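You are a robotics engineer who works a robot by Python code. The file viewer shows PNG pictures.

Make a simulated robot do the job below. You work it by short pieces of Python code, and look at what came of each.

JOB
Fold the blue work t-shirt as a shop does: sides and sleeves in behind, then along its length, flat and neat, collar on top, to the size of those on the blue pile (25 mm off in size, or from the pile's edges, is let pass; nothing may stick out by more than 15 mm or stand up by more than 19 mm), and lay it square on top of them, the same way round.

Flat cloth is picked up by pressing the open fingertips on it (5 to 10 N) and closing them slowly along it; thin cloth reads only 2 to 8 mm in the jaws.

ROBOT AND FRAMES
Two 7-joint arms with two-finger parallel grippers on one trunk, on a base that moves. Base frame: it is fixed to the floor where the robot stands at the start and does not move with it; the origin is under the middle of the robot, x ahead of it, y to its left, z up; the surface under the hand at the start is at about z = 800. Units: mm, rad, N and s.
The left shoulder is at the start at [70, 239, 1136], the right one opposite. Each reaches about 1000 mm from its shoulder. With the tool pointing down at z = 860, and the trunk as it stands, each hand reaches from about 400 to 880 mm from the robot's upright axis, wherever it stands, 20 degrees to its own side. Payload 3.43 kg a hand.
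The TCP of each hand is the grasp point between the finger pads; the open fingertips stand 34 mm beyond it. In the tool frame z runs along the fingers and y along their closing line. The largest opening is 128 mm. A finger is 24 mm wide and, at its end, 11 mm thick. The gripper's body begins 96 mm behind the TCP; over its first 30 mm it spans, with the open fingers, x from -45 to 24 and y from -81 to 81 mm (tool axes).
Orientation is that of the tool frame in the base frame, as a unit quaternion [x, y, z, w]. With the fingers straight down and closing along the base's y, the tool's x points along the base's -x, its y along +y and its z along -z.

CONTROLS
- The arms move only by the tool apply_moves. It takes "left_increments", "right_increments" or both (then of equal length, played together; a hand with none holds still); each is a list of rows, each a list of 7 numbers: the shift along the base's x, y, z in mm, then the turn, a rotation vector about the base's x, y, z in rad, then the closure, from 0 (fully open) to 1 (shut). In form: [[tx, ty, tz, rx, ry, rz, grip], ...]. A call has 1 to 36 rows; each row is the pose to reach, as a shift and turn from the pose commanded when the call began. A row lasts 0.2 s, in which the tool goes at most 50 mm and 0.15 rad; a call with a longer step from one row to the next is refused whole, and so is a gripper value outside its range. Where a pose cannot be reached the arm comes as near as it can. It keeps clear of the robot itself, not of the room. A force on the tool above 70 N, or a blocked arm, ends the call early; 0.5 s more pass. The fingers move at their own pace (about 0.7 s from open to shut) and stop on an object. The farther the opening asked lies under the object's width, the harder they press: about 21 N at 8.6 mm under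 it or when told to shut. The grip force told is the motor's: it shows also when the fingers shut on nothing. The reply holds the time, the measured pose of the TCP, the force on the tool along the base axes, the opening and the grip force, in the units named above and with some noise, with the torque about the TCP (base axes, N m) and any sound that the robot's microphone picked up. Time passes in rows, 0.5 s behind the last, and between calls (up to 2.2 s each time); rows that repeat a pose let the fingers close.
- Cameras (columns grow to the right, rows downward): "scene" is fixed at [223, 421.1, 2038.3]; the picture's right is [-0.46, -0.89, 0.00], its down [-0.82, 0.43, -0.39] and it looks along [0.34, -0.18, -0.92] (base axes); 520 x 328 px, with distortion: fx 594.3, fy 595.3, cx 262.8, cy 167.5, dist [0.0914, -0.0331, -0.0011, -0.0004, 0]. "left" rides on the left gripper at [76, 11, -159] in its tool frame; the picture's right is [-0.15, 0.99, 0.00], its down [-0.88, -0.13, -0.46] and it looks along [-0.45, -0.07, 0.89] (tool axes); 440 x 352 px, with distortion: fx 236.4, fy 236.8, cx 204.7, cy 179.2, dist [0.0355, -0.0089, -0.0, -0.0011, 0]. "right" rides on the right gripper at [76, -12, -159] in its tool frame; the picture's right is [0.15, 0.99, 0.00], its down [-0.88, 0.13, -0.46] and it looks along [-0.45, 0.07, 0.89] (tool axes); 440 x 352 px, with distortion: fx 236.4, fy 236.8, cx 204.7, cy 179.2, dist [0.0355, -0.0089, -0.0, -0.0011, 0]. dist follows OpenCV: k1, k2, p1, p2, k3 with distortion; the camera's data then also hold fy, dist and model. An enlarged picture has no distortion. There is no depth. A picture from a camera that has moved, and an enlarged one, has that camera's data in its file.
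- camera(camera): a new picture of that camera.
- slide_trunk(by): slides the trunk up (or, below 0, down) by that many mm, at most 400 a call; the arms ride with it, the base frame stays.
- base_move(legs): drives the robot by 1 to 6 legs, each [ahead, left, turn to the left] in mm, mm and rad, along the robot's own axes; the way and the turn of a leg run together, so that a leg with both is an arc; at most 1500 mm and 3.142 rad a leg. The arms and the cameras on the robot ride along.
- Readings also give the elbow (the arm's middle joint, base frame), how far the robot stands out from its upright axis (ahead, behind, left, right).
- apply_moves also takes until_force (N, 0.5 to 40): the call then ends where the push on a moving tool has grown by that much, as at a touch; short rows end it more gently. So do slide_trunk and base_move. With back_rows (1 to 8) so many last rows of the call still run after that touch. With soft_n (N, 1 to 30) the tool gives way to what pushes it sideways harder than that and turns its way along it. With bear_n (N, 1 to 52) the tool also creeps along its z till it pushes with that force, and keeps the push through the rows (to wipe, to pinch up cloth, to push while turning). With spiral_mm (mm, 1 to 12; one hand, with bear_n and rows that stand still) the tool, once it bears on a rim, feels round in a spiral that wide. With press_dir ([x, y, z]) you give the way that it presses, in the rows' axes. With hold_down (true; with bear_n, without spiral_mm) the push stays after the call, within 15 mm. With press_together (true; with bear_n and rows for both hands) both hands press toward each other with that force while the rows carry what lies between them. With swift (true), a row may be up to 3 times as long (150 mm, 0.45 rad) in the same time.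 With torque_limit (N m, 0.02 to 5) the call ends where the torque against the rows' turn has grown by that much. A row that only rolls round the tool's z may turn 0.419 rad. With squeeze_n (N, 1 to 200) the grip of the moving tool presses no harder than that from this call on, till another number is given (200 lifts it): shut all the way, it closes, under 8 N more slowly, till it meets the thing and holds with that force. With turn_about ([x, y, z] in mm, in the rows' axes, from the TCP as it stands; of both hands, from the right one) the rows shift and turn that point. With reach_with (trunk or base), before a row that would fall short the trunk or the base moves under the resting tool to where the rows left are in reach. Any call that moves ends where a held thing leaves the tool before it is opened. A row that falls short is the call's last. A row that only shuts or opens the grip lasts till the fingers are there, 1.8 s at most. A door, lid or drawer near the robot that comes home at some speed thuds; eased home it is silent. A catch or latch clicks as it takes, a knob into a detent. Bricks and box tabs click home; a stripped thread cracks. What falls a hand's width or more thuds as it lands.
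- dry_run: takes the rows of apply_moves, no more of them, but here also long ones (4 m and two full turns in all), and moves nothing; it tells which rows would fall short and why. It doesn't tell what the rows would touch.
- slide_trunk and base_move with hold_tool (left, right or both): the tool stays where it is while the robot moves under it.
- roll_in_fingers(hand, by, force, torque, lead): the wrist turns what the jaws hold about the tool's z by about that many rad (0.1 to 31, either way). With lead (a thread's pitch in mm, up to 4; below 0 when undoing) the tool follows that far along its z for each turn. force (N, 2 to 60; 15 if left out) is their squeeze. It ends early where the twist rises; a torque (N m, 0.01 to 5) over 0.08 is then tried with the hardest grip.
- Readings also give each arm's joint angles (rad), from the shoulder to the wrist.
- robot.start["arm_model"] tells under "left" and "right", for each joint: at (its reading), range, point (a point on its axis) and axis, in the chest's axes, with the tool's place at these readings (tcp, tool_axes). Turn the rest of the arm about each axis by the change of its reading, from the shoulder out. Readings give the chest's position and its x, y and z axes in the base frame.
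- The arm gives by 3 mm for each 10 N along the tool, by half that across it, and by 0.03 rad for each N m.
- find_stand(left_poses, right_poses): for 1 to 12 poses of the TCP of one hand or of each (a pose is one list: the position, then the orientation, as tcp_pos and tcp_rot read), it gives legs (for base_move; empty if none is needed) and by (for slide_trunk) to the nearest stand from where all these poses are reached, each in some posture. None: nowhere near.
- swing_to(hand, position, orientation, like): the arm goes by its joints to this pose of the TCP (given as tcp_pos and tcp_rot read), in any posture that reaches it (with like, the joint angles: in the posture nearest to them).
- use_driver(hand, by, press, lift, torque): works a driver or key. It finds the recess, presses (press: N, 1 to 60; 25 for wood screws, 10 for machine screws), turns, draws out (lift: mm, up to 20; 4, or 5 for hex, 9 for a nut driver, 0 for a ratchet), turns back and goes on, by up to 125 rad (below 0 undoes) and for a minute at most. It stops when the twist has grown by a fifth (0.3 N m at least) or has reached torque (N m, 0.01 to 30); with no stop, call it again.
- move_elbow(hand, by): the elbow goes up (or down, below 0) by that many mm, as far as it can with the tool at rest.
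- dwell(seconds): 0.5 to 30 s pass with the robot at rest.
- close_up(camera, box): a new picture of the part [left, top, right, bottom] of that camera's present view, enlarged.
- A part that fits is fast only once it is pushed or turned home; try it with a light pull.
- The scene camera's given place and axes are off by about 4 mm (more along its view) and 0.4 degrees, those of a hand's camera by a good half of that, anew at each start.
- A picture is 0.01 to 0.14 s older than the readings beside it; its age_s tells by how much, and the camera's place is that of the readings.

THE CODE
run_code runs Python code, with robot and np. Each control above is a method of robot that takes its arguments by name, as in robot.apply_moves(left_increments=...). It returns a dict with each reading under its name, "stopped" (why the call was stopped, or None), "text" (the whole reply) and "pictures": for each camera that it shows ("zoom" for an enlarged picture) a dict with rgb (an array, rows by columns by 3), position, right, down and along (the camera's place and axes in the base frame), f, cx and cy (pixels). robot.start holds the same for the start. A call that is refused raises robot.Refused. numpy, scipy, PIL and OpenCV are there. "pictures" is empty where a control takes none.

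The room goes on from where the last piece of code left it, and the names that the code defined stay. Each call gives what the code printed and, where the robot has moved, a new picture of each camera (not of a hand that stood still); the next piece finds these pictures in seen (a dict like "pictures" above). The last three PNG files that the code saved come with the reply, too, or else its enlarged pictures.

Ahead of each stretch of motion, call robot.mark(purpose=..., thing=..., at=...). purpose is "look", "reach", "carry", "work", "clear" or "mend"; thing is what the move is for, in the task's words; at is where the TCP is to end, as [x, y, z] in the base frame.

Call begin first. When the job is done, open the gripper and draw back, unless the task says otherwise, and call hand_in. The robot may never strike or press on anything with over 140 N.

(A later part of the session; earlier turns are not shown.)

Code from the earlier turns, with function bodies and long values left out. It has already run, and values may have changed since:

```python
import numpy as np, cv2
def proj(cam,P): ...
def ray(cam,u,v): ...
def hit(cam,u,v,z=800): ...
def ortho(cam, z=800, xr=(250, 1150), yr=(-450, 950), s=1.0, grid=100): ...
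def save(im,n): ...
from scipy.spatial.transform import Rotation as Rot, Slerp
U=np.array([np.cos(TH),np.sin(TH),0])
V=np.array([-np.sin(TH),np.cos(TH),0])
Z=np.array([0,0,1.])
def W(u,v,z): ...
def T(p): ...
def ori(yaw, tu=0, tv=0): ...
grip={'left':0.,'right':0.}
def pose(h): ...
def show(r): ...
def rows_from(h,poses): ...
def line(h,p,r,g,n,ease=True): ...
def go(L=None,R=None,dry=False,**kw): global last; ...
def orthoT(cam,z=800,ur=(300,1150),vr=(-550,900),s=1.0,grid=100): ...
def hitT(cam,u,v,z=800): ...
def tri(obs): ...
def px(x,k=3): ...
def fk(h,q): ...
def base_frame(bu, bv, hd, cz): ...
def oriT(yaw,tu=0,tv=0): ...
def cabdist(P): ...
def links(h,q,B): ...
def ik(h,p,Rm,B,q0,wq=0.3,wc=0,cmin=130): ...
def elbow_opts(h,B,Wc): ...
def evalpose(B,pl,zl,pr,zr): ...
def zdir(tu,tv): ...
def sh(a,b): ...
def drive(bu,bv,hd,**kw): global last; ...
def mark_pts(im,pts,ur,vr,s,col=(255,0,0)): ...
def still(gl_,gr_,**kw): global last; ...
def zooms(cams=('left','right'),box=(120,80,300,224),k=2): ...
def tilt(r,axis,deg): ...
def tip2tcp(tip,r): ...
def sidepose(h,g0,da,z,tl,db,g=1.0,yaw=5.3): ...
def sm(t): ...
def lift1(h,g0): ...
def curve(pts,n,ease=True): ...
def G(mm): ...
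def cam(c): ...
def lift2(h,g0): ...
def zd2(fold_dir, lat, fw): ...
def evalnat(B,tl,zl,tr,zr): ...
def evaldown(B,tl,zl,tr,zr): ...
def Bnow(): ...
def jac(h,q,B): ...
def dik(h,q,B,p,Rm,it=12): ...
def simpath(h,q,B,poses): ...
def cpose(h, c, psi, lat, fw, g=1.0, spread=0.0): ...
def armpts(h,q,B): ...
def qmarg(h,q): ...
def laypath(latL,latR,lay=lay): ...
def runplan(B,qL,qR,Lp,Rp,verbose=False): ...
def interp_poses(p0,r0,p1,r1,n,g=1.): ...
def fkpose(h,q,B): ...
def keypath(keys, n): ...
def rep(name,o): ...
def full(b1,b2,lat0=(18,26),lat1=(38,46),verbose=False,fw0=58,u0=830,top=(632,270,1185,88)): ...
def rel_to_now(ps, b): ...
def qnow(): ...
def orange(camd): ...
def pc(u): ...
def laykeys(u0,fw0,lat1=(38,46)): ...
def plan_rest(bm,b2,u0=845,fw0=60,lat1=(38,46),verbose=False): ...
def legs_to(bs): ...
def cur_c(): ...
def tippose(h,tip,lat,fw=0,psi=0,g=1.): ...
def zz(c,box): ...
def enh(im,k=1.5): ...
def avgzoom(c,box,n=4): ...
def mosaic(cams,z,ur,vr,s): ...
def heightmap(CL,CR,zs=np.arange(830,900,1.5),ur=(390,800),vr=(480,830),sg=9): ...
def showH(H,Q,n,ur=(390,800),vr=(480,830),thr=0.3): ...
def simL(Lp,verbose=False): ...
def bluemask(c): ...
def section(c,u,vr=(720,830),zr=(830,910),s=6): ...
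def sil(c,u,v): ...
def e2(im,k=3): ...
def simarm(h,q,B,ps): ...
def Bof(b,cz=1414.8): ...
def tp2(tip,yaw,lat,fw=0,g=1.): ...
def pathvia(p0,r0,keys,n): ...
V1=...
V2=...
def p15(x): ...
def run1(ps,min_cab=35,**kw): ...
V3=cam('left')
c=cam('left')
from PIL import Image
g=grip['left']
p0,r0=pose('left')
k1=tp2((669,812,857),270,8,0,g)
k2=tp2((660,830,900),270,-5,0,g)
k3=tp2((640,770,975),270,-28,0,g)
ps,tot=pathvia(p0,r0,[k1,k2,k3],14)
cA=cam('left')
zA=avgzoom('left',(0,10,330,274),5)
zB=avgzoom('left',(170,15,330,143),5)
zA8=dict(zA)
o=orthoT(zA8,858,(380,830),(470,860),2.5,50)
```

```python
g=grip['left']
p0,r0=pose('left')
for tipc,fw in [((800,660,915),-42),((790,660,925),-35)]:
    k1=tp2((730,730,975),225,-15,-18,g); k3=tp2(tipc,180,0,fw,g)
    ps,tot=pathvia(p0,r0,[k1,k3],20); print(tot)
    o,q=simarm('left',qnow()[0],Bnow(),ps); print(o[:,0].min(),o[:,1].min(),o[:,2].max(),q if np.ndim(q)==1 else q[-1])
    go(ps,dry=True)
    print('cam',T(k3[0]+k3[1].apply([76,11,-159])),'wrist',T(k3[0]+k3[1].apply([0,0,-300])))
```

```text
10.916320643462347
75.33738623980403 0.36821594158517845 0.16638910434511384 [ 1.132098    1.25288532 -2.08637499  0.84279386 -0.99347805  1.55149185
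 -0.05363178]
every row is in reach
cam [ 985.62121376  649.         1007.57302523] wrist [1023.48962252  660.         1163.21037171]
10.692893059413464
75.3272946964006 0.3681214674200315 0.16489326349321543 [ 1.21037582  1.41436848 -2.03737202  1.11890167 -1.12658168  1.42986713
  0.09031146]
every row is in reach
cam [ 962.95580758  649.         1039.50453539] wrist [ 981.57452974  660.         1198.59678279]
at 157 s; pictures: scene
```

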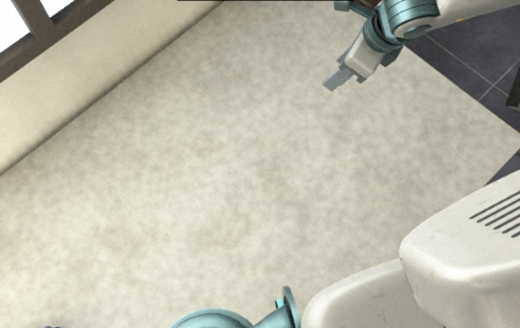

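```python
k1=tp2((715,730,975),225,-15,-18,g); k3=tp2((775,660,925),180,0,-35,g)
ps,tot=pathvia(p0,r0,[k1,k3],17); print(tot)
robot.mark(purpose='look',thing='blue work t-shirt',at=[float(x) for x in k3[0]])
r=run1(ps)
cB=cam('left'); print(T(cB['position']))
save(e2(cB['rgb']),'l.png')
```

```text
10.692893059413464
cab 76 qm 0.37 err 0.2
every row is in reach
left uvz [795.5 659.2 952.7] F [ 1.2  2.6 -1.5] open 64.0 gf 0.0 elbow [ 674.  670. 1373.] q [ 1.16  1.47 -1.96  1.21 -1.17  1.42  0.14]
right uvz [ 657.7 -171.2 1112.9] F [-0.4 -0.1 -0.2] open 46.2 gf 0.0 elbow [ 358. -441. 1416.] q [ 1.6   0.59 -1.84  2.07 -1.92  1.07  0.76]
t 161.2 stopped None base [152.6, 226.6, -0.258] chest z 1413.9
tip [776.  659.2 924.8]
[ 949.7662264   648.03110665 1040.2       ]
at 161 s; pictures: scene, left, l.png
```

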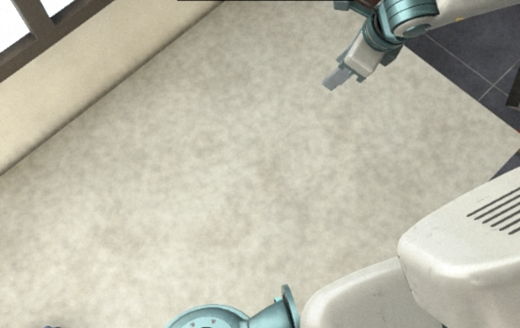

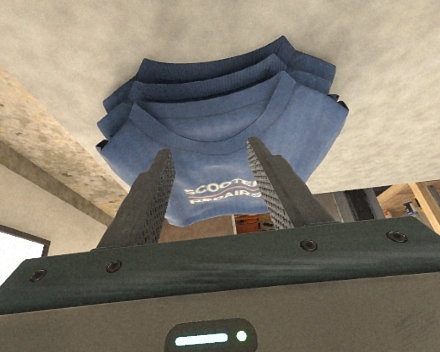

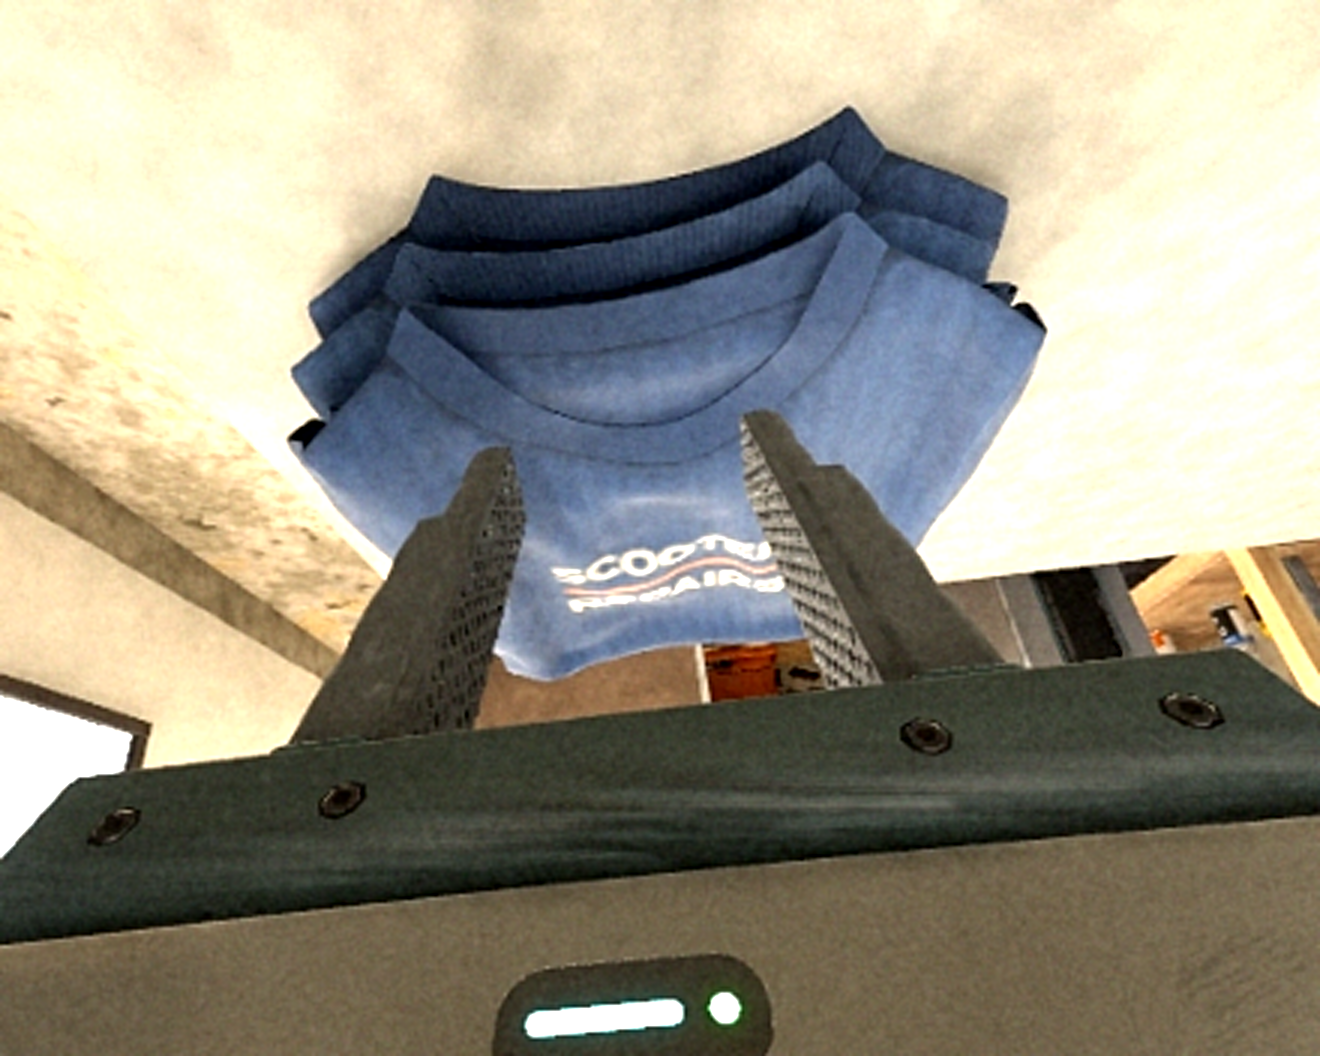

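```python
zL=avgzoom('left',(85,70,205,166),6); zR=avgzoom('left',(250,50,370,146),6)
def en(z,k=2.2,gain=2.2,off=10): return np.clip((cv2.resize(z['rgb'].astype(np.float32),None,fx=k,fy=k,interpolation=cv2.INTER_CUBIC)-off)*gain,0,255).astype(np.uint8)
save(en(zL),'zl.png'); save(en(zR),'zr.png')
zB_=avgzoom('left',(80,20,360,244),6)
```

```text
at 161 s; pictures: zl.png, zr.png
```

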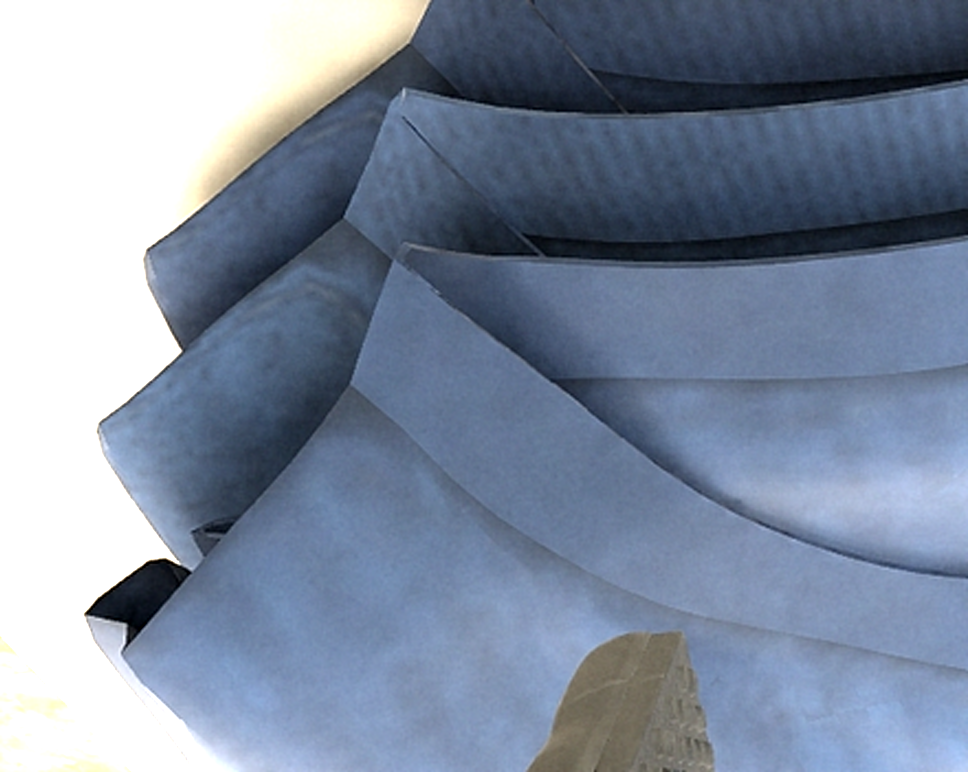

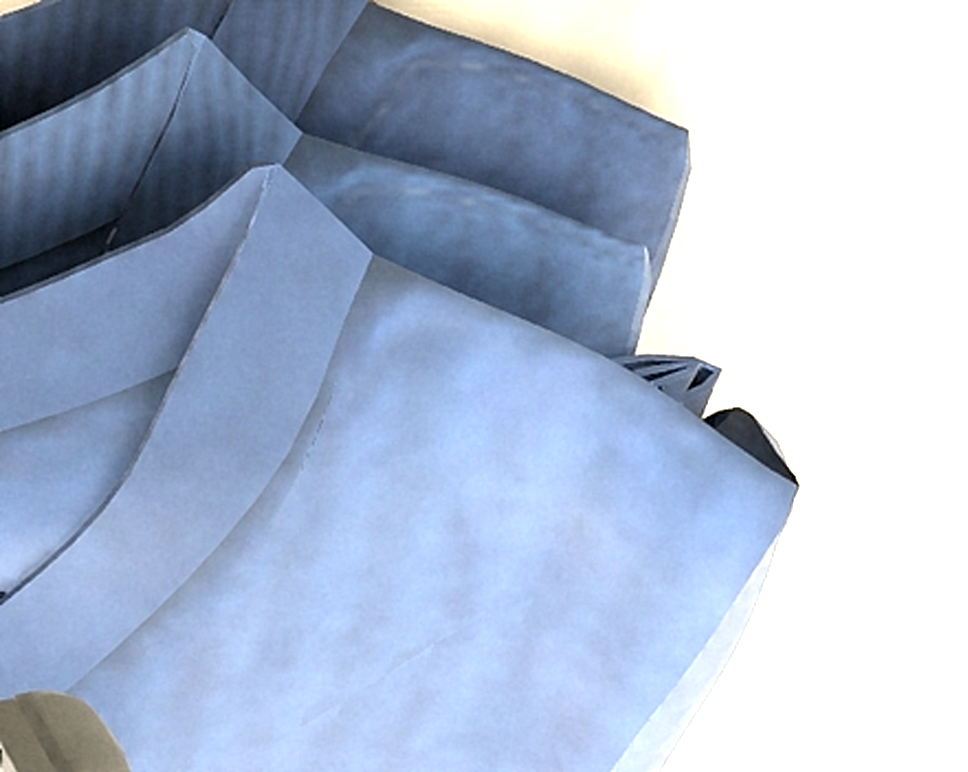

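```python
P=lambda z,x,y,k:(z,px(x,k),px(y,k))
print('neck tip',tri([P(zL,405,245,2.2),P(zB,597,288,1.5)]))
print('neck base',tri([P(zL,352,386,2.2),P(zB,568,275,1.5)]))
for a in [(125,652),(88,613),(128,625)]:
    for b in [(500,122),(516,170),(545,196),(490,115)]:
        print(a,b,tri([P(zL,*a,2.2),P(zB,*b,1.5)]))
for z in (850,860,870,880): print(z,hitT(*P(zR,797,486,2.2),z).round(),hitT(*P(zR,740,408,2.2),z).round(),hitT(*P(zR,718,368,2.2),z).round())
zA2=dict(zA)
H,Q,sc=heightmap([zA,zB],[zB_,zL,zR])
showH(H,Q,'h.png',thr=0.25)
print([ (u,sil(zA,u,511)) for u in range(540,750,20)])
```

```text
neck tip (array([783. , 726.2, 848.4]), [3.4, 3.4])
neck base (array([768.7, 738.5, 856.7]), [3.4, 3.4])
(125, 652) (500, 122) (array([735. , 789.7, 866.4]), [6.8, 6.8])
(125, 652) (516, 170) (array([740.5, 782.8, 872.6]), [3.9, 3.9])
(125, 652) (545, 196) (array([747.2, 778.3, 878.1]), [3.5, 3.5])
(125, 652) (490, 115) (array([732.9, 790.9, 864.7]), [6.7, 6.7])
(88, 613) (500, 122) (array([738. , 790.7, 862.9]), [3.5, 3.5])
(88, 613) (516, 170) (array([743.5, 783.7, 869.5]), [0.7, 0.7])
(88, 613) (545, 196) (array([750.2, 779.1, 875.1]), [0.5, 0.5])
(88, 613) (490, 115) (array([735.9, 792. , 861.2]), [3.4, 3.4])
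(128, 625) (500, 122) (array([736.5, 788.3, 863. ]), [6.3, 6.3])
(128, 625) (516, 170) (array([742. , 781.4, 869.5]), [3.3, 3.3])
(128, 625) (545, 196) (array([748.8, 776.9, 875.1]), [3.0, 3.0])
(128, 625) (490, 115) (array([734.3, 789.6, 861.3]), [6.2, 6.2])
850 [719. 487. 850.] [737. 502. 850.] [745. 509. 850.]
860 [731. 496. 860.] [748. 510. 860.] [756. 516. 860.]
870 [743. 504. 870.] [759. 518. 870.] [767. 523. 870.]
880 [755. 513. 880.] [770. 525. 880.] [778. 531. 880.]
[(540, np.float64(867.5)), (560, np.float64(868.0)), (580, np.float64(868.0)), (600, np.float64(867.5)), (620, np.float64(868.5)), (640, np.float64(870.5)), (660, np.float64(871.0)), (680, np.float64(871.5)), (700, np.float64(872.5)), (720, np.float64(873.0)), (740, nan)]
at 161 s; pictures: h.png
```

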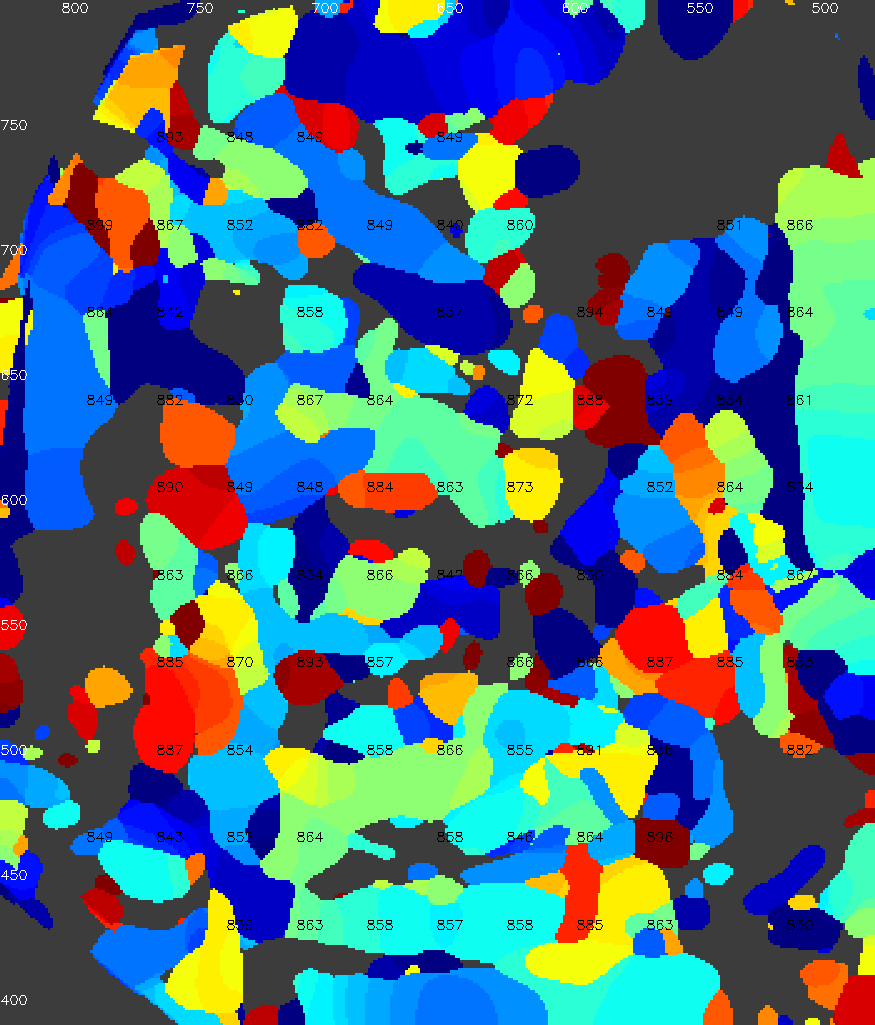

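```python
cams={}
for k,v in list(globals().items()):
    if isinstance(v,dict) and 'rgb' in v and 'position' in v:
        cams[k]=v
    elif isinstance(v,list) and v and isinstance(v[0],dict) and 'rgb' in v[0]:
        for i,q in enumerate(v): cams['%s[%d]'%(k,i)]=q
for k,v in cams.items():
    if v['rgb'].shape[:2]==(352,440) and abs(v['f']-236.4)<0.5: print(k,T(v['position']).round(),T(v['along']).round(2),T(v['right']).round(2))
print(cA.keys()); print({k:v for k,v in zB.items() if k!='rgb'})
```

```text
v [ 554.  313. 1260.] [ 0.41 -0.2  -0.89] [ 0.43  0.9  -0.  ]
c [ 681.  828. 1056.] [-0.07 -0.32 -0.94] [ 0.99 -0.14 -0.02]
P1 [ 578.  281. 1243.] [ 0.07  0.84 -0.55] [-0.99  0.13  0.08]
cl [ 488.  408. 1166.] [ 0.1   0.83 -0.54] [-0.99  0.12  0.  ]
cr [ 728.  384. 1244.] [ 0.06  0.22 -0.97] [0.99 0.12 0.08]
cl4 [ 711.  172. 1124.] [ 0.03  0.46 -0.89] [-1.    0.06  0.  ]
cr4 [ 750. -289. 1123.] [ 0.11 -0.44 -0.89] [0.97 0.24 0.  ]
cl5 [ 708.  -71. 1076.] [-0.71  0.   -0.7 ] [-0.05 -1.    0.04]
cr5 [ 772.  -67. 1123.] [ 0.01  0.07 -1.  ] [-0.21  0.97  0.07]
CLg [573. 485. 998.] [ 0.07  0.96 -0.26] [-0.99  0.1   0.11]
CL2 [ 533.  504. 1008.] [ 0.06  0.96 -0.26] [-0.99  0.1   0.11]
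CR2 [ 728.  384. 1244.] [ 0.06  0.22 -0.97] [0.99 0.12 0.08]
V1 [ 926.  745. 1148.] [-0.63 -0.02 -0.78] [-0.05 -1.    0.06]
V2 [ 651.  992. 1154.] [-0.07 -0.66 -0.75] [ 0.99 -0.14  0.03]
V3 [ 681.  828. 1056.] [-0.07 -0.32 -0.94] [ 0.99 -0.14 -0.02]
cA [ 650.  927. 1110.] [-0.06 -0.82 -0.57] [ 0.99 -0.12  0.07]
cB [ 950.  648. 1040.] [-0.88  0.06 -0.47] [-0.12 -0.99  0.08]
dict_keys(['position', 'right', 'down', 'along', 'f', 'cx', 'cy', 'fy', 'dist', 'model', 'age_s', 'rgb'])
{'position': array([ 350.4, 1077. , 1110.2]), 'right': array([0.9828, 0.1716, 0.0672]), 'down': array([ 0.0447, -0.5758,  0.8163]), 'along': array([ 0.1788, -0.7994, -0.5736]), 'f': 654.3, 'cx': 95.8, 'cy': 448.3, 'age_s': 0.043}
at 161 s; pictures: none, as the robot has not moved
```

```python
from scipy.optimize import minimize, least_squares
def fixcam(c,x):
    d=dict(c); Rm=np.c_[c['right'],c['down'],c['along']]
    R2=Rm@Rot.from_rotvec(np.radians(x[3:6])).as_matrix()
    d['position']=c['position']+Rm@x[:3]; d['right'],d['down'],d['along']=R2.T
    return d
def prep(c):
    rgb=c['rgb'].astype(np.float32); g=rgb.sum(2)/3
    m=((g>105)&(rgb[...,0]>=rgb[...,2]+4)&(g<250)).astype(np.uint8)
    # own gripper
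    gm=np.zeros_like(m); cv2.fillPoly(gm,[np.array([[0,275],[20,250],[85,240],[110,170],[140,125],[190,130],[185,235],[235,230],[235,125],[300,125],[345,205],[420,205],[440,220],[440,352],[0,352]])],1)
    m[gm>0]=0; m=cv2.erode(m,np.ones((7,7),np.uint8)); 
    return np.log(g+1),m.astype(np.float32)
views=[V1,V2,V3,cA,cB]; pr=[prep(c) for c in views]
us=np.arange(1080,345,-2.); vs=np.arange(850,200,-2.); VV,UU=np.meshgrid(vs,us); PP=UU[...,None]*U+VV[...,None]*V+800.5*Z
def tex(c,p,x):
    cc=fixcam(c,x); uv,z=proj(cc,PP); d=PP-cc['position']; rr=np.hypot(d@cc['right'],d@cc['down'])/np.maximum(z,1e-3); uv[(z<=0)|(rr>1.3)]=-100
    mx,my=uv[...,0].astype(np.float32),uv[...,1].astype(np.float32)
    g=cv2.remap(p[0],mx,my,cv2.INTER_LINEAR); m=(cv2.remap(p[1],mx,my,cv2.INTER_LINEAR)>0.99).astype(np.float32)
    m[(UU>380)&(UU<800)&(VV>480)&(VV<820)]=0
    bl=lambda a,s: cv2.GaussianBlur(a,(0,0),s)
    h=(bl(g*m,1.2)/np.maximum(bl(m,1.2),1e-3)-bl(g*m,5)/np.maximum(bl(m,5),1e-3))*m
    m2=cv2.erode(m,np.ones((5,5),np.uint8))
    return np.clip(h,-0.04,0.04)*m2,m2
ts=[tex(c,p,np.zeros(6)) for c,p in zip(views,pr)]
save(np.hstack([np.clip(128+t[0]*3000,0,255).astype(np.uint8) for t in ts]),'t.png')
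def score(x,vb=False):
    ts=[tex(c,p,x) for c,p in zip(views,pr)]; s=0;w=0
    for i in range(len(ts)):
        for j in range(i):
            m=ts[i][1]*ts[j][1]; n=m.sum()
            if n<1500: continue
            a=ts[i][0]*m;b=ts[j][0]*m; cc=(a*b).sum()/np.sqrt((a*a).sum()*(b*b).sum()); s+=cc*n; w+=n
            if vb: print(i,j,int(n),round(float(cc),3))
    return s/w
print(score(np.zeros(6),True))
sg=np.array([2.5,2.5,2.5,.25,.25,.25])
res=minimize(lambda y:-score(y*sg)+0.001*(y**2).sum(),np.zeros(6),method='Powell',options=dict(maxfev=350,xtol=0.03,ftol=1e-4))
XC=res.x*sg; print(XC.round(2),score(XC,True))
```

```text
1 0 3413 0.574
2 0 3932 0.62
2 1 5183 0.862
3 0 8008 0.413
3 1 4089 0.872
3 2 2836 0.851
4 0 9249 0.856
4 1 1830 0.56
4 2 2268 0.577
4 3 3391 0.422
0.6751013
1 0 3461 0.888
2 0 3846 0.917
2 1 5160 0.868
3 0 7891 0.874
3 1 4019 0.878
3 2 2704 0.86
4 0 9096 0.858
4 1 1850 0.867
4 2 2260 0.895
4 3 3216 0.882
[-3.9   0.53  0.71 -0.16  0.01 -0.08] 0.8756567
at 161 s; pictures: t.png
```

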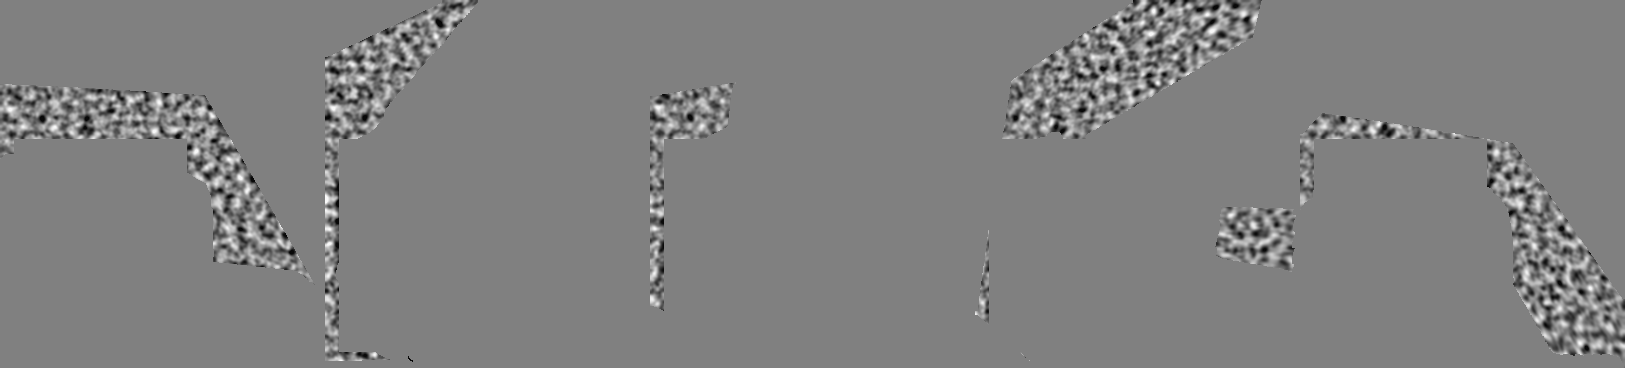

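```python
F=lambda c: fixcam(c,XC)
P=lambda z,x,y,k:(F(z),px(x,k),px(y,k))
print('neck tip',tri([P(zL,405,245,2.2),P(zB,597,288,1.5)]))
print('neck base',tri([P(zL,352,386,2.2),P(zB,568,275,1.5)]))
print('pile neck tip',tri([P(zL,405,90,2.2),P(zB,578,235,1.5)]))
for a in [(125,652),(88,613)]:
    for b in [(500,122),(516,170)]:
        print(a,b,tri([P(zL,*a,2.2),P(zB,*b,1.5)]))
for z in (850,860,870,880): print(z,hitT(*P(zR,797,486,2.2),z).round(),hitT(*P(zR,740,408,2.2),z).round(),hitT(*P(zR,718,368,2.2),z).round())
for z in (830,835,840,843): print('pile corners',z,hitT(*P(zR,647,248,2.2),z).round(),hitT(*P(zL,100,428,2.2),z).round())
H,Q,sc=heightmap([F(zA),F(zB)],[F(zB_),F(zL),F(zR)])
showH(H,Q,'h.png',thr=0.25)
print([ (u,float(sil(F(zA),u,511))) for u in range(540,750,20)])
```

```text
neck tip (array([779.9, 728.4, 849.1]), [0.5, 0.5])
neck base (array([765.6, 740.7, 857.5]), [0.6, 0.6])
pile neck tip (array([782. , 729.3, 822.6]), [0.7, 0.7])
(125, 652) (500, 122) (array([732.1, 791.7, 867.4]), [3.9, 3.9])
(125, 652) (516, 170) (array([737.5, 784.9, 873.6]), [1.0, 1.0])
(88, 613) (500, 122) (array([735.1, 792.7, 864. ]), [0.6, 0.6])
(88, 613) (516, 170) (array([740.6, 785.8, 870.5]), [2.2, 2.2])
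850 [717. 491. 850.] [736. 506. 850.] [744. 513. 850.]
860 [730. 500. 860.] [747. 514. 860.] [755. 520. 860.]
870 [742. 508. 870.] [758. 522. 870.] [766. 527. 870.]
880 [754. 517. 880.] [770. 529. 880.] [777. 535. 880.]
pile corners 830 [748. 517. 830.] [736. 794. 830.]
pile corners 835 [753. 520. 835.] [741. 791. 835.]
pile corners 840 [758. 523. 840.] [746. 787. 840.]
pile corners 843 [761. 525. 843.] [750. 785. 843.]
[(540, 869.5), (560, 870.0), (580, 869.0), (600, 869.0), (620, 871.0), (640, 872.5), (660, 873.0), (680, 873.5), (700, 874.0), (720, 874.5), (740, nan)]
at 161 s; pictures: h.png
```

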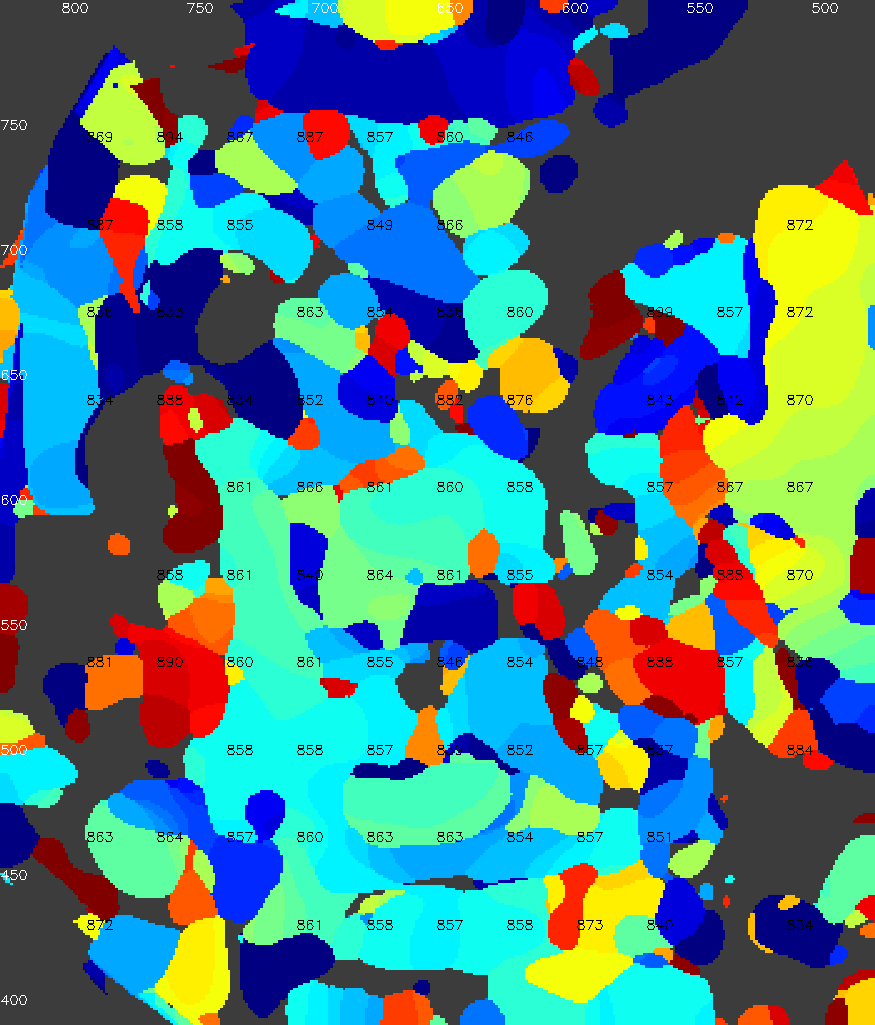

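```python
p0,r0=pose('left')
k1=tp2((735,590,940),135,10,-18,g); k3=tp2((660,520,935),90,22,0,g)
ps,tot=pathvia(p0,r0,[k1,k3],17); print(tot)
robot.mark(purpose='mend',thing='blue work t-shirt',at=[float(x) for x in k3[0]])
r=run1(ps)
cC=cam('left'); print(T(cC['position']))
save(e2(cC['rgb']),'l.png')
zC=avgzoom('left',(60,10,400,282),5)
zC8=F(zC); zC8['rgb']=np.clip((zC['rgb']-20)*1.7,0,255).astype(np.uint8)
save(orthoT(zC8,862,(380,830),(450,850),2.5,50),'o.png')
```

```text
10.774550773680073
cab 188 qm 0.13 err 0.2
every row is in reach
left uvz [659.9 508.6 967.1] F [ 1.7 -0.9 -0.8] open 64.0 gf 0.1 elbow [ 647.  693. 1384.] q [ 1.13  1.55 -2.02  2.4  -2.3   1.4   0.03]
right uvz [ 657.4 -170.9 1113.1] F [-0.3 -0.1 -0.3] open 46.2 gf 0.0 elbow [ 358. -441. 1416.] q [ 1.6   0.58 -1.84  2.07 -1.92  1.07  0.76]
t 165.9 stopped None base [152.6, 226.6, -0.258] chest z 1412.7
tip [659.9 521.2 935.5]
[ 648.51742445  378.21819124 1087.4       ]
at 166 s; pictures: scene, left, l.png, o.png
```

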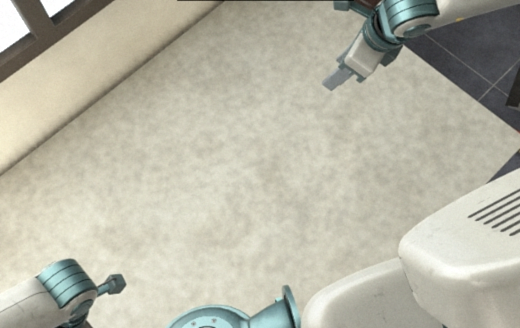

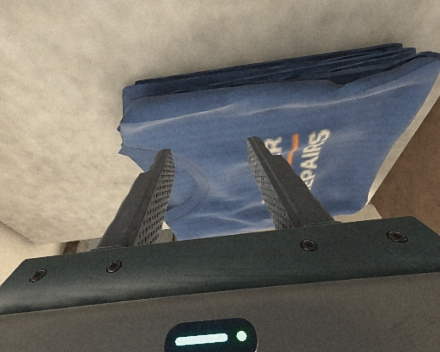

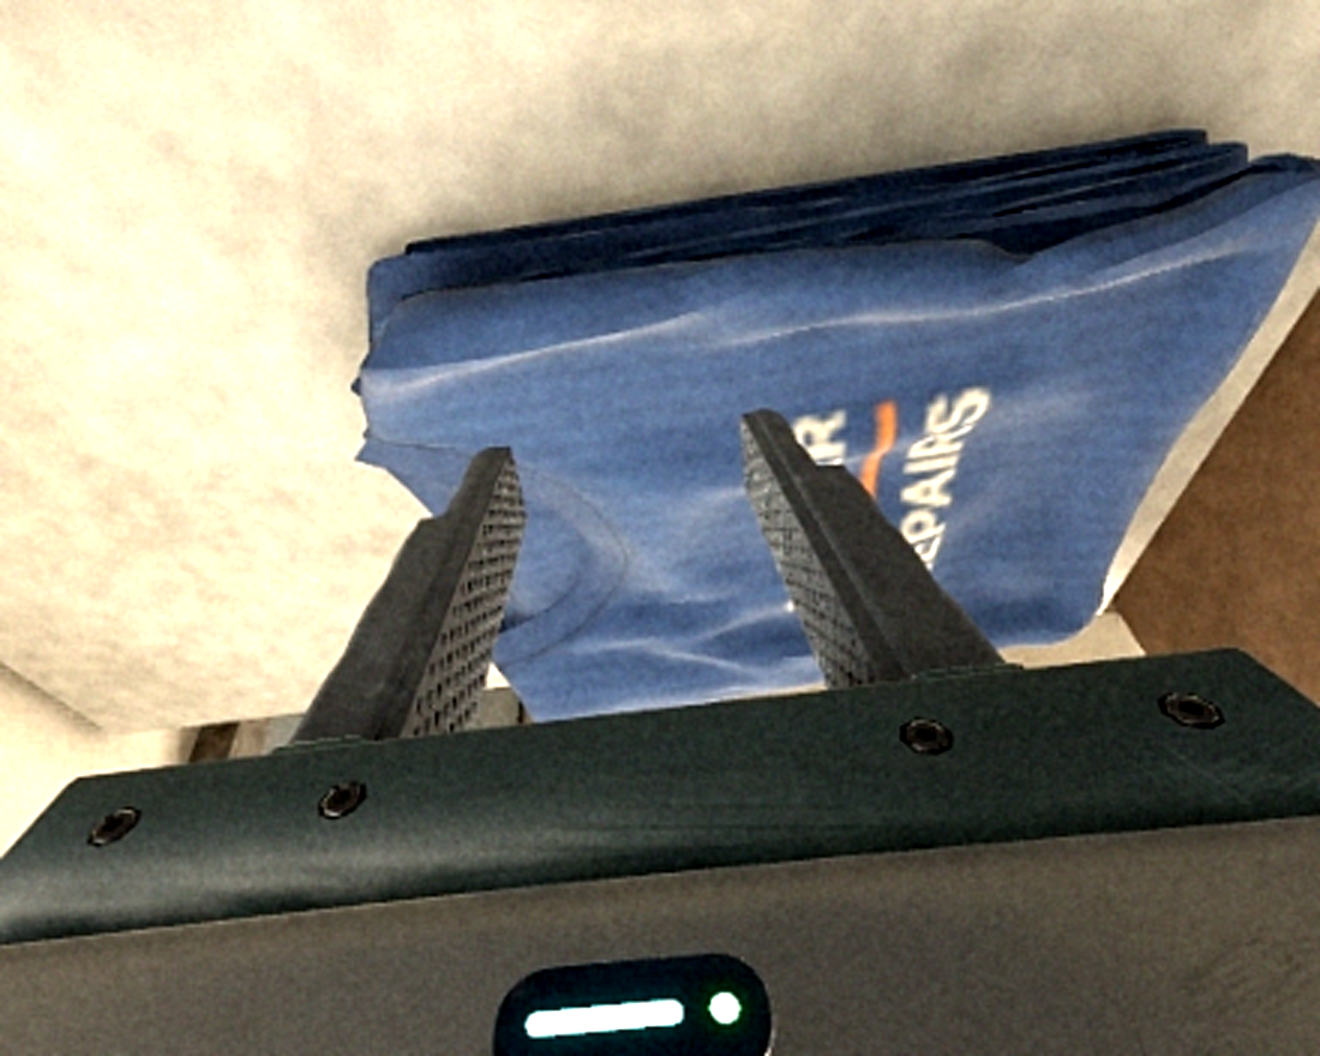

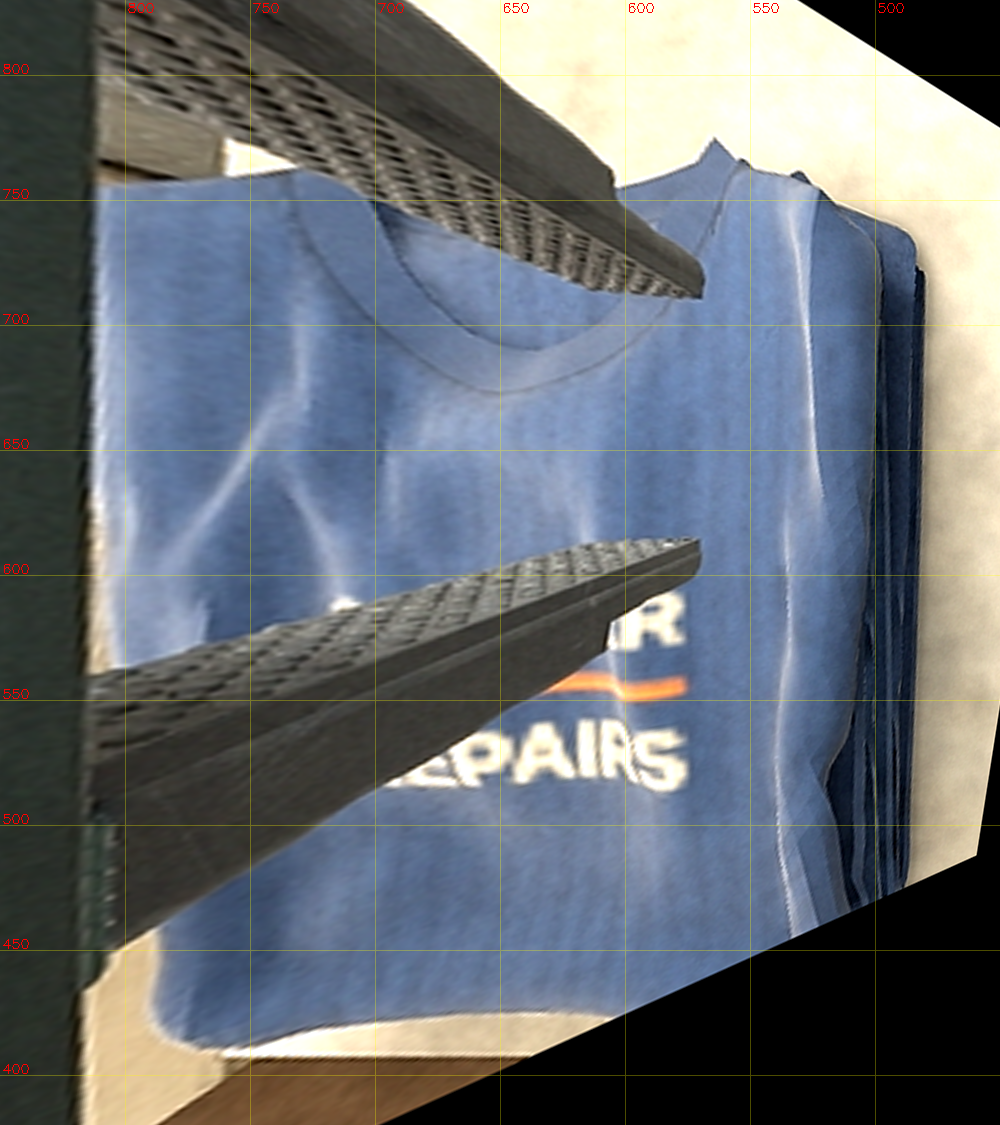

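```python
zC1=avgzoom('left',(110,55,230,151),6); zC2=avgzoom('left',(215,35,335,131),6); zC3=avgzoom('left',(320,25,440,121),6)
save(en(zC1,2.2,2.8,5),'a.png'); save(en(zC2,2.2,2.8,5),'b.png'); save(en(zC3,2.2,2.8,5),'c.png')
```

```text
at 166 s; pictures: a.png, b.png, c.png
```

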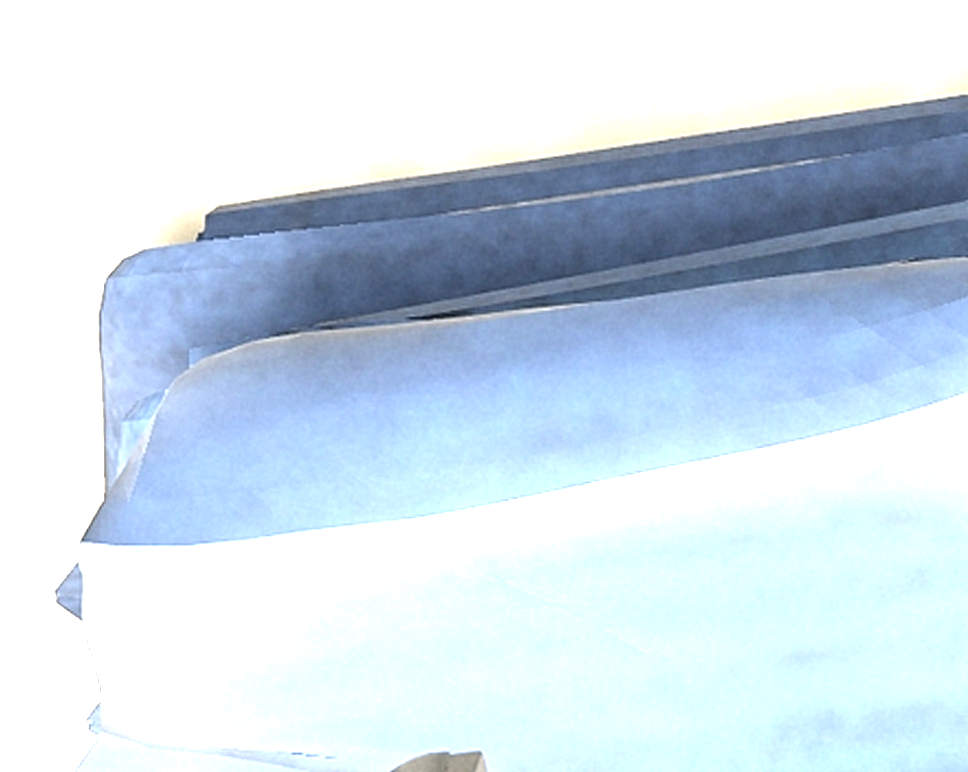

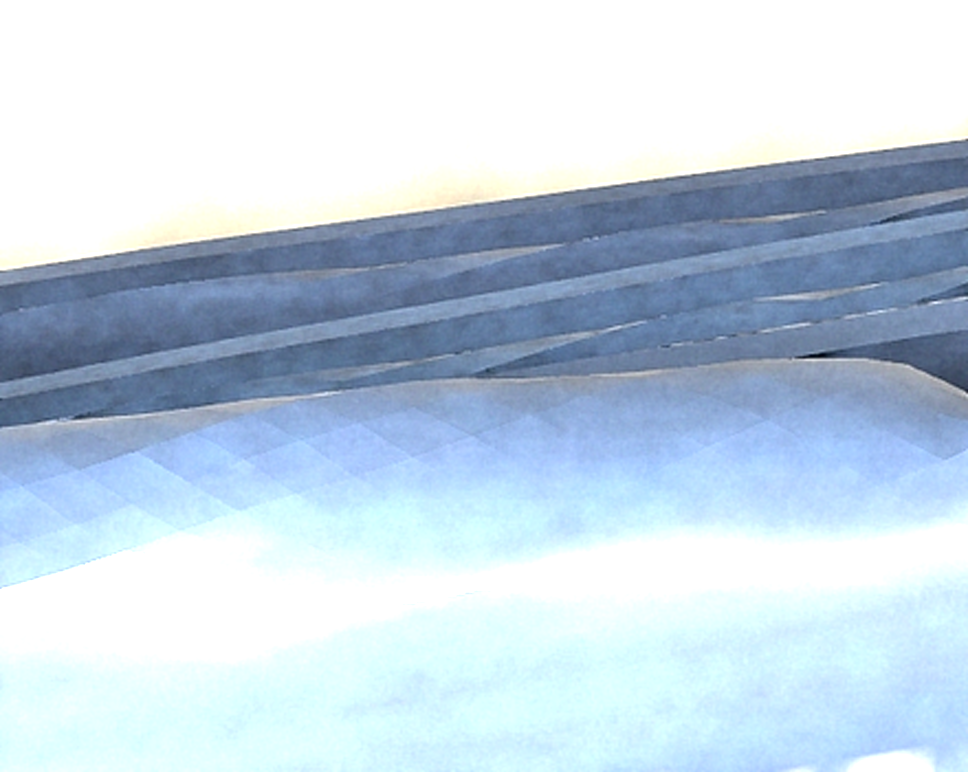

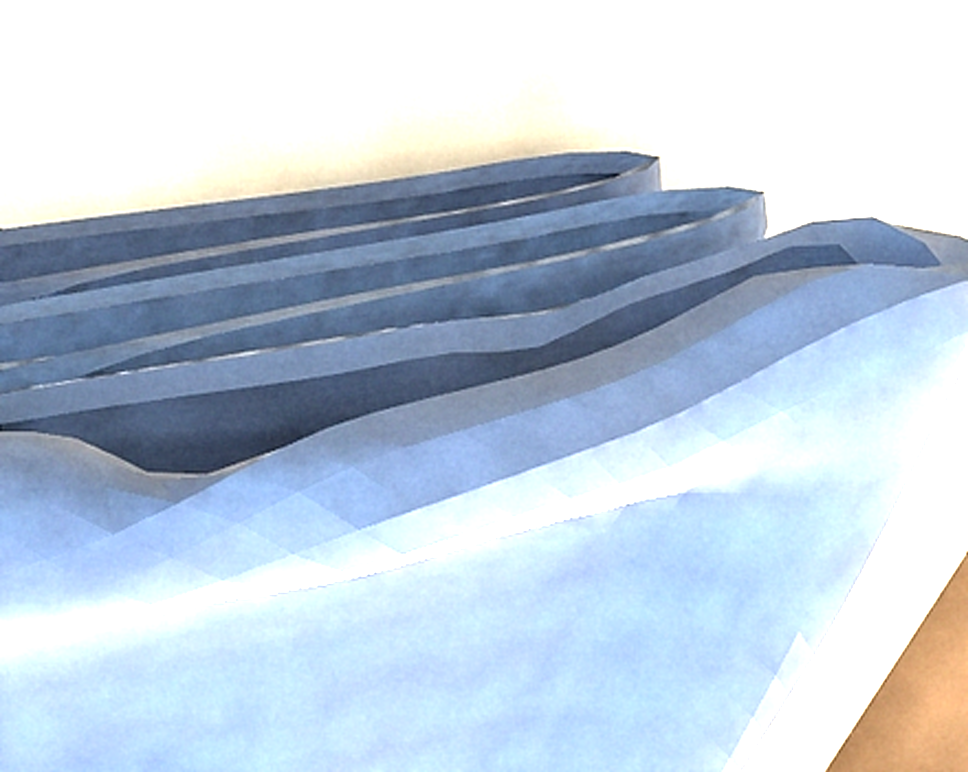

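```python
g=G(75)
p0,r0=pose('left')
k1=tp2((670,478,885),90,2,0,g); k2=tp2((672,478,855),90,-8,0,g)
ps,tot=pathvia(p0,r0,[k1,k2],8)
k3=tp2((672,535,854),90,-8,0,g)
ps+=interp_poses(k2[0],k2[1],k3[0],k3[1],9,g)
robot.mark(purpose='mend',thing='blue work t-shirt',at=[float(x) for x in k3[0]])
r=run1(ps)
cD=cam('left'); save(e2(cD['rgb']),'l.png')
```

```text
cab 176 qm 0.14 err 0.2
every row is in reach
left uvz [671.7 538.5 887.4] F [0.7 0.1 0.9] open 75.0 gf 0.1 elbow [ 594.  726. 1412.] q [ 0.99  1.71 -2.12  2.07 -2.17  0.48 -0.39]
right uvz [ 657.1 -170.9 1113.2] F [-0.3 -0.1 -0.3] open 46.2 gf 0.1 elbow [ 358. -441. 1416.] q [ 1.61  0.58 -1.84  2.07 -1.91  1.07  0.76]
t 169.7 stopped None base [152.6, 226.6, -0.258] chest z 1409.9
tip [671.6 533.8 853.7]
at 171 s; pictures: scene, left, l.png
```

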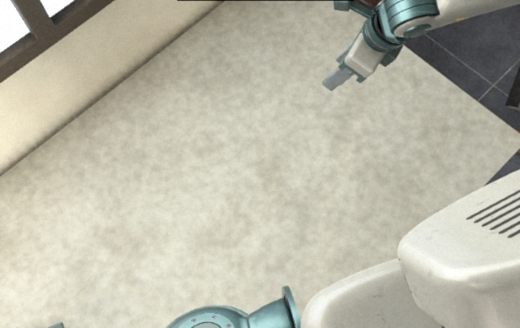

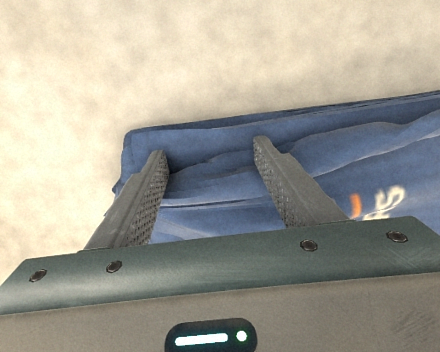

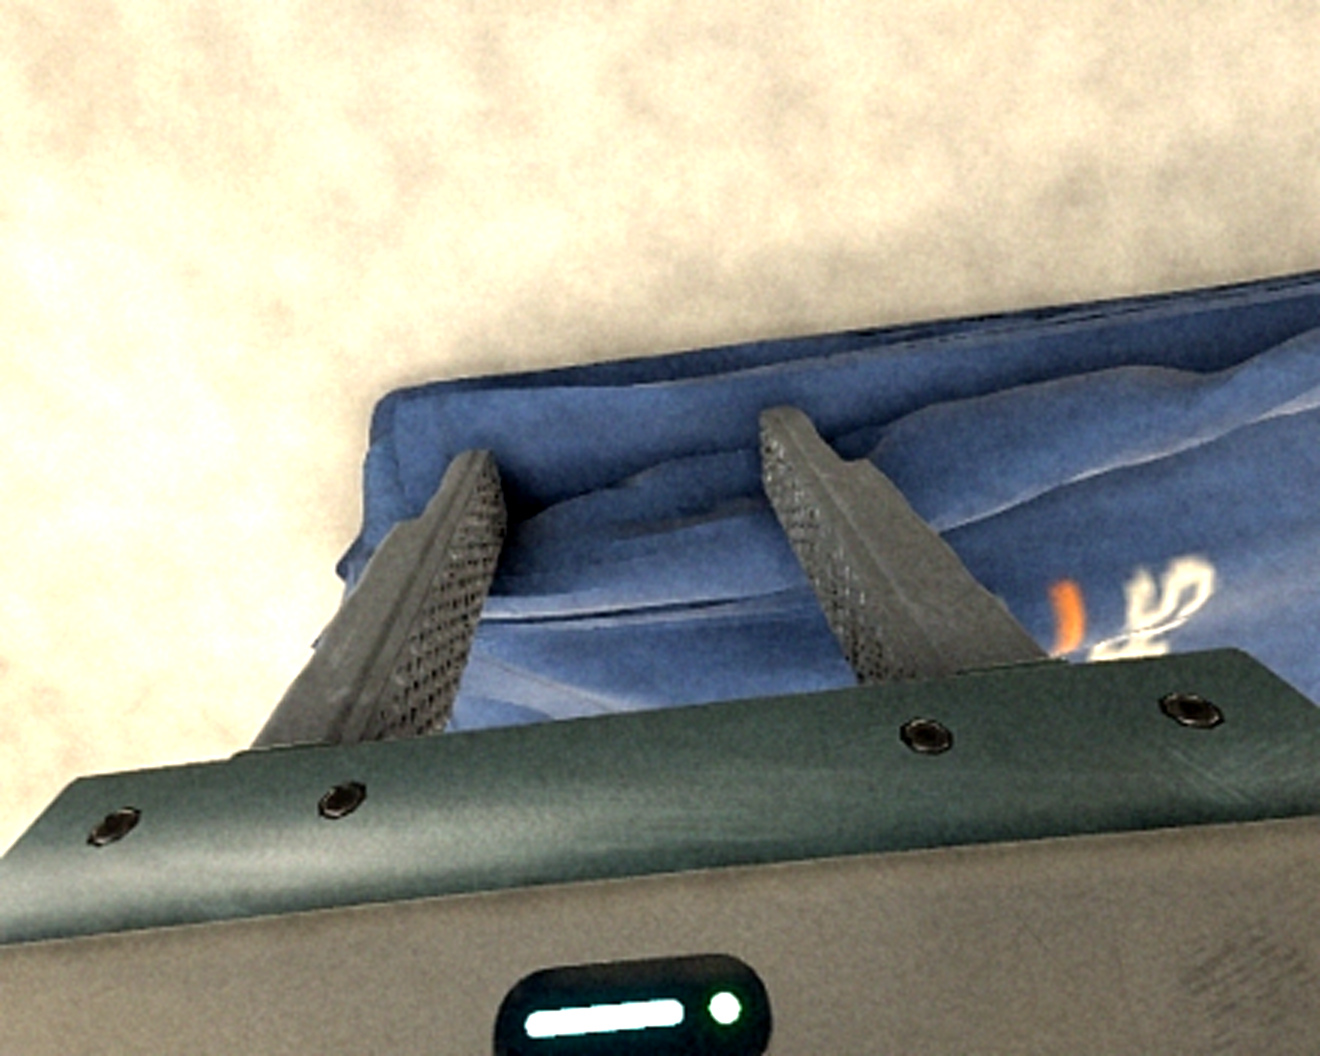

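```python
p0,r0=pose('left')
k1=tp2((672,505,866),90,-8,0,g); k2=tp2((672,500,900),90,3,0,g); k3=tp2((660,520,935),90,22,0,g)
ps,tot=pathvia(p0,r0,[k1,k2,k3],11); print(tot)
robot.mark(purpose='mend',thing='blue work t-shirt',at=[float(x) for x in k3[0]])
r=run1(ps)
cE=cam('left'); print(T(cE['position']))
save(e2(cE['rgb']),'l.png')
zE=avgzoom('left',(90,10,440,290),5)
z8=F(zE); z8['rgb']=np.clip((zE['rgb']-20)*1.7,0,255).astype(np.uint8)
save(orthoT(z8,862,(380,830),(450,850),2.5,50),'o.png')
zE1=avgzoom('left',(105,45,285,189),6); save(en(zE1,2.2,1.8,15),'a.png')
```

```text
4.11700196721564
cab 176 qm 0.12 err 0.0
every row is in reach
left uvz [660.7 507.5 966.7] F [ 0.7 -1.2  0.3] open 75.0 gf 0.1 elbow [ 647.  693. 1381.] q [ 1.06  1.55 -1.95  2.4  -2.3   1.41  0.05]
right uvz [ 657.3 -171.  1113.1] F [-0.4  0.  -0.2] open 46.2 gf 0.0 elbow [ 358. -441. 1415.] q [ 1.61  0.58 -1.84  2.07 -1.91  1.07  0.76]
t 174.6 stopped None base [152.6, 226.6, -0.258] chest z 1409.9
tip [660.9 520.2 935.2]
[ 649.75514036  376.79409175 1086.5       ]
at 175 s; pictures: scene, left, l.png, o.png, a.png
```

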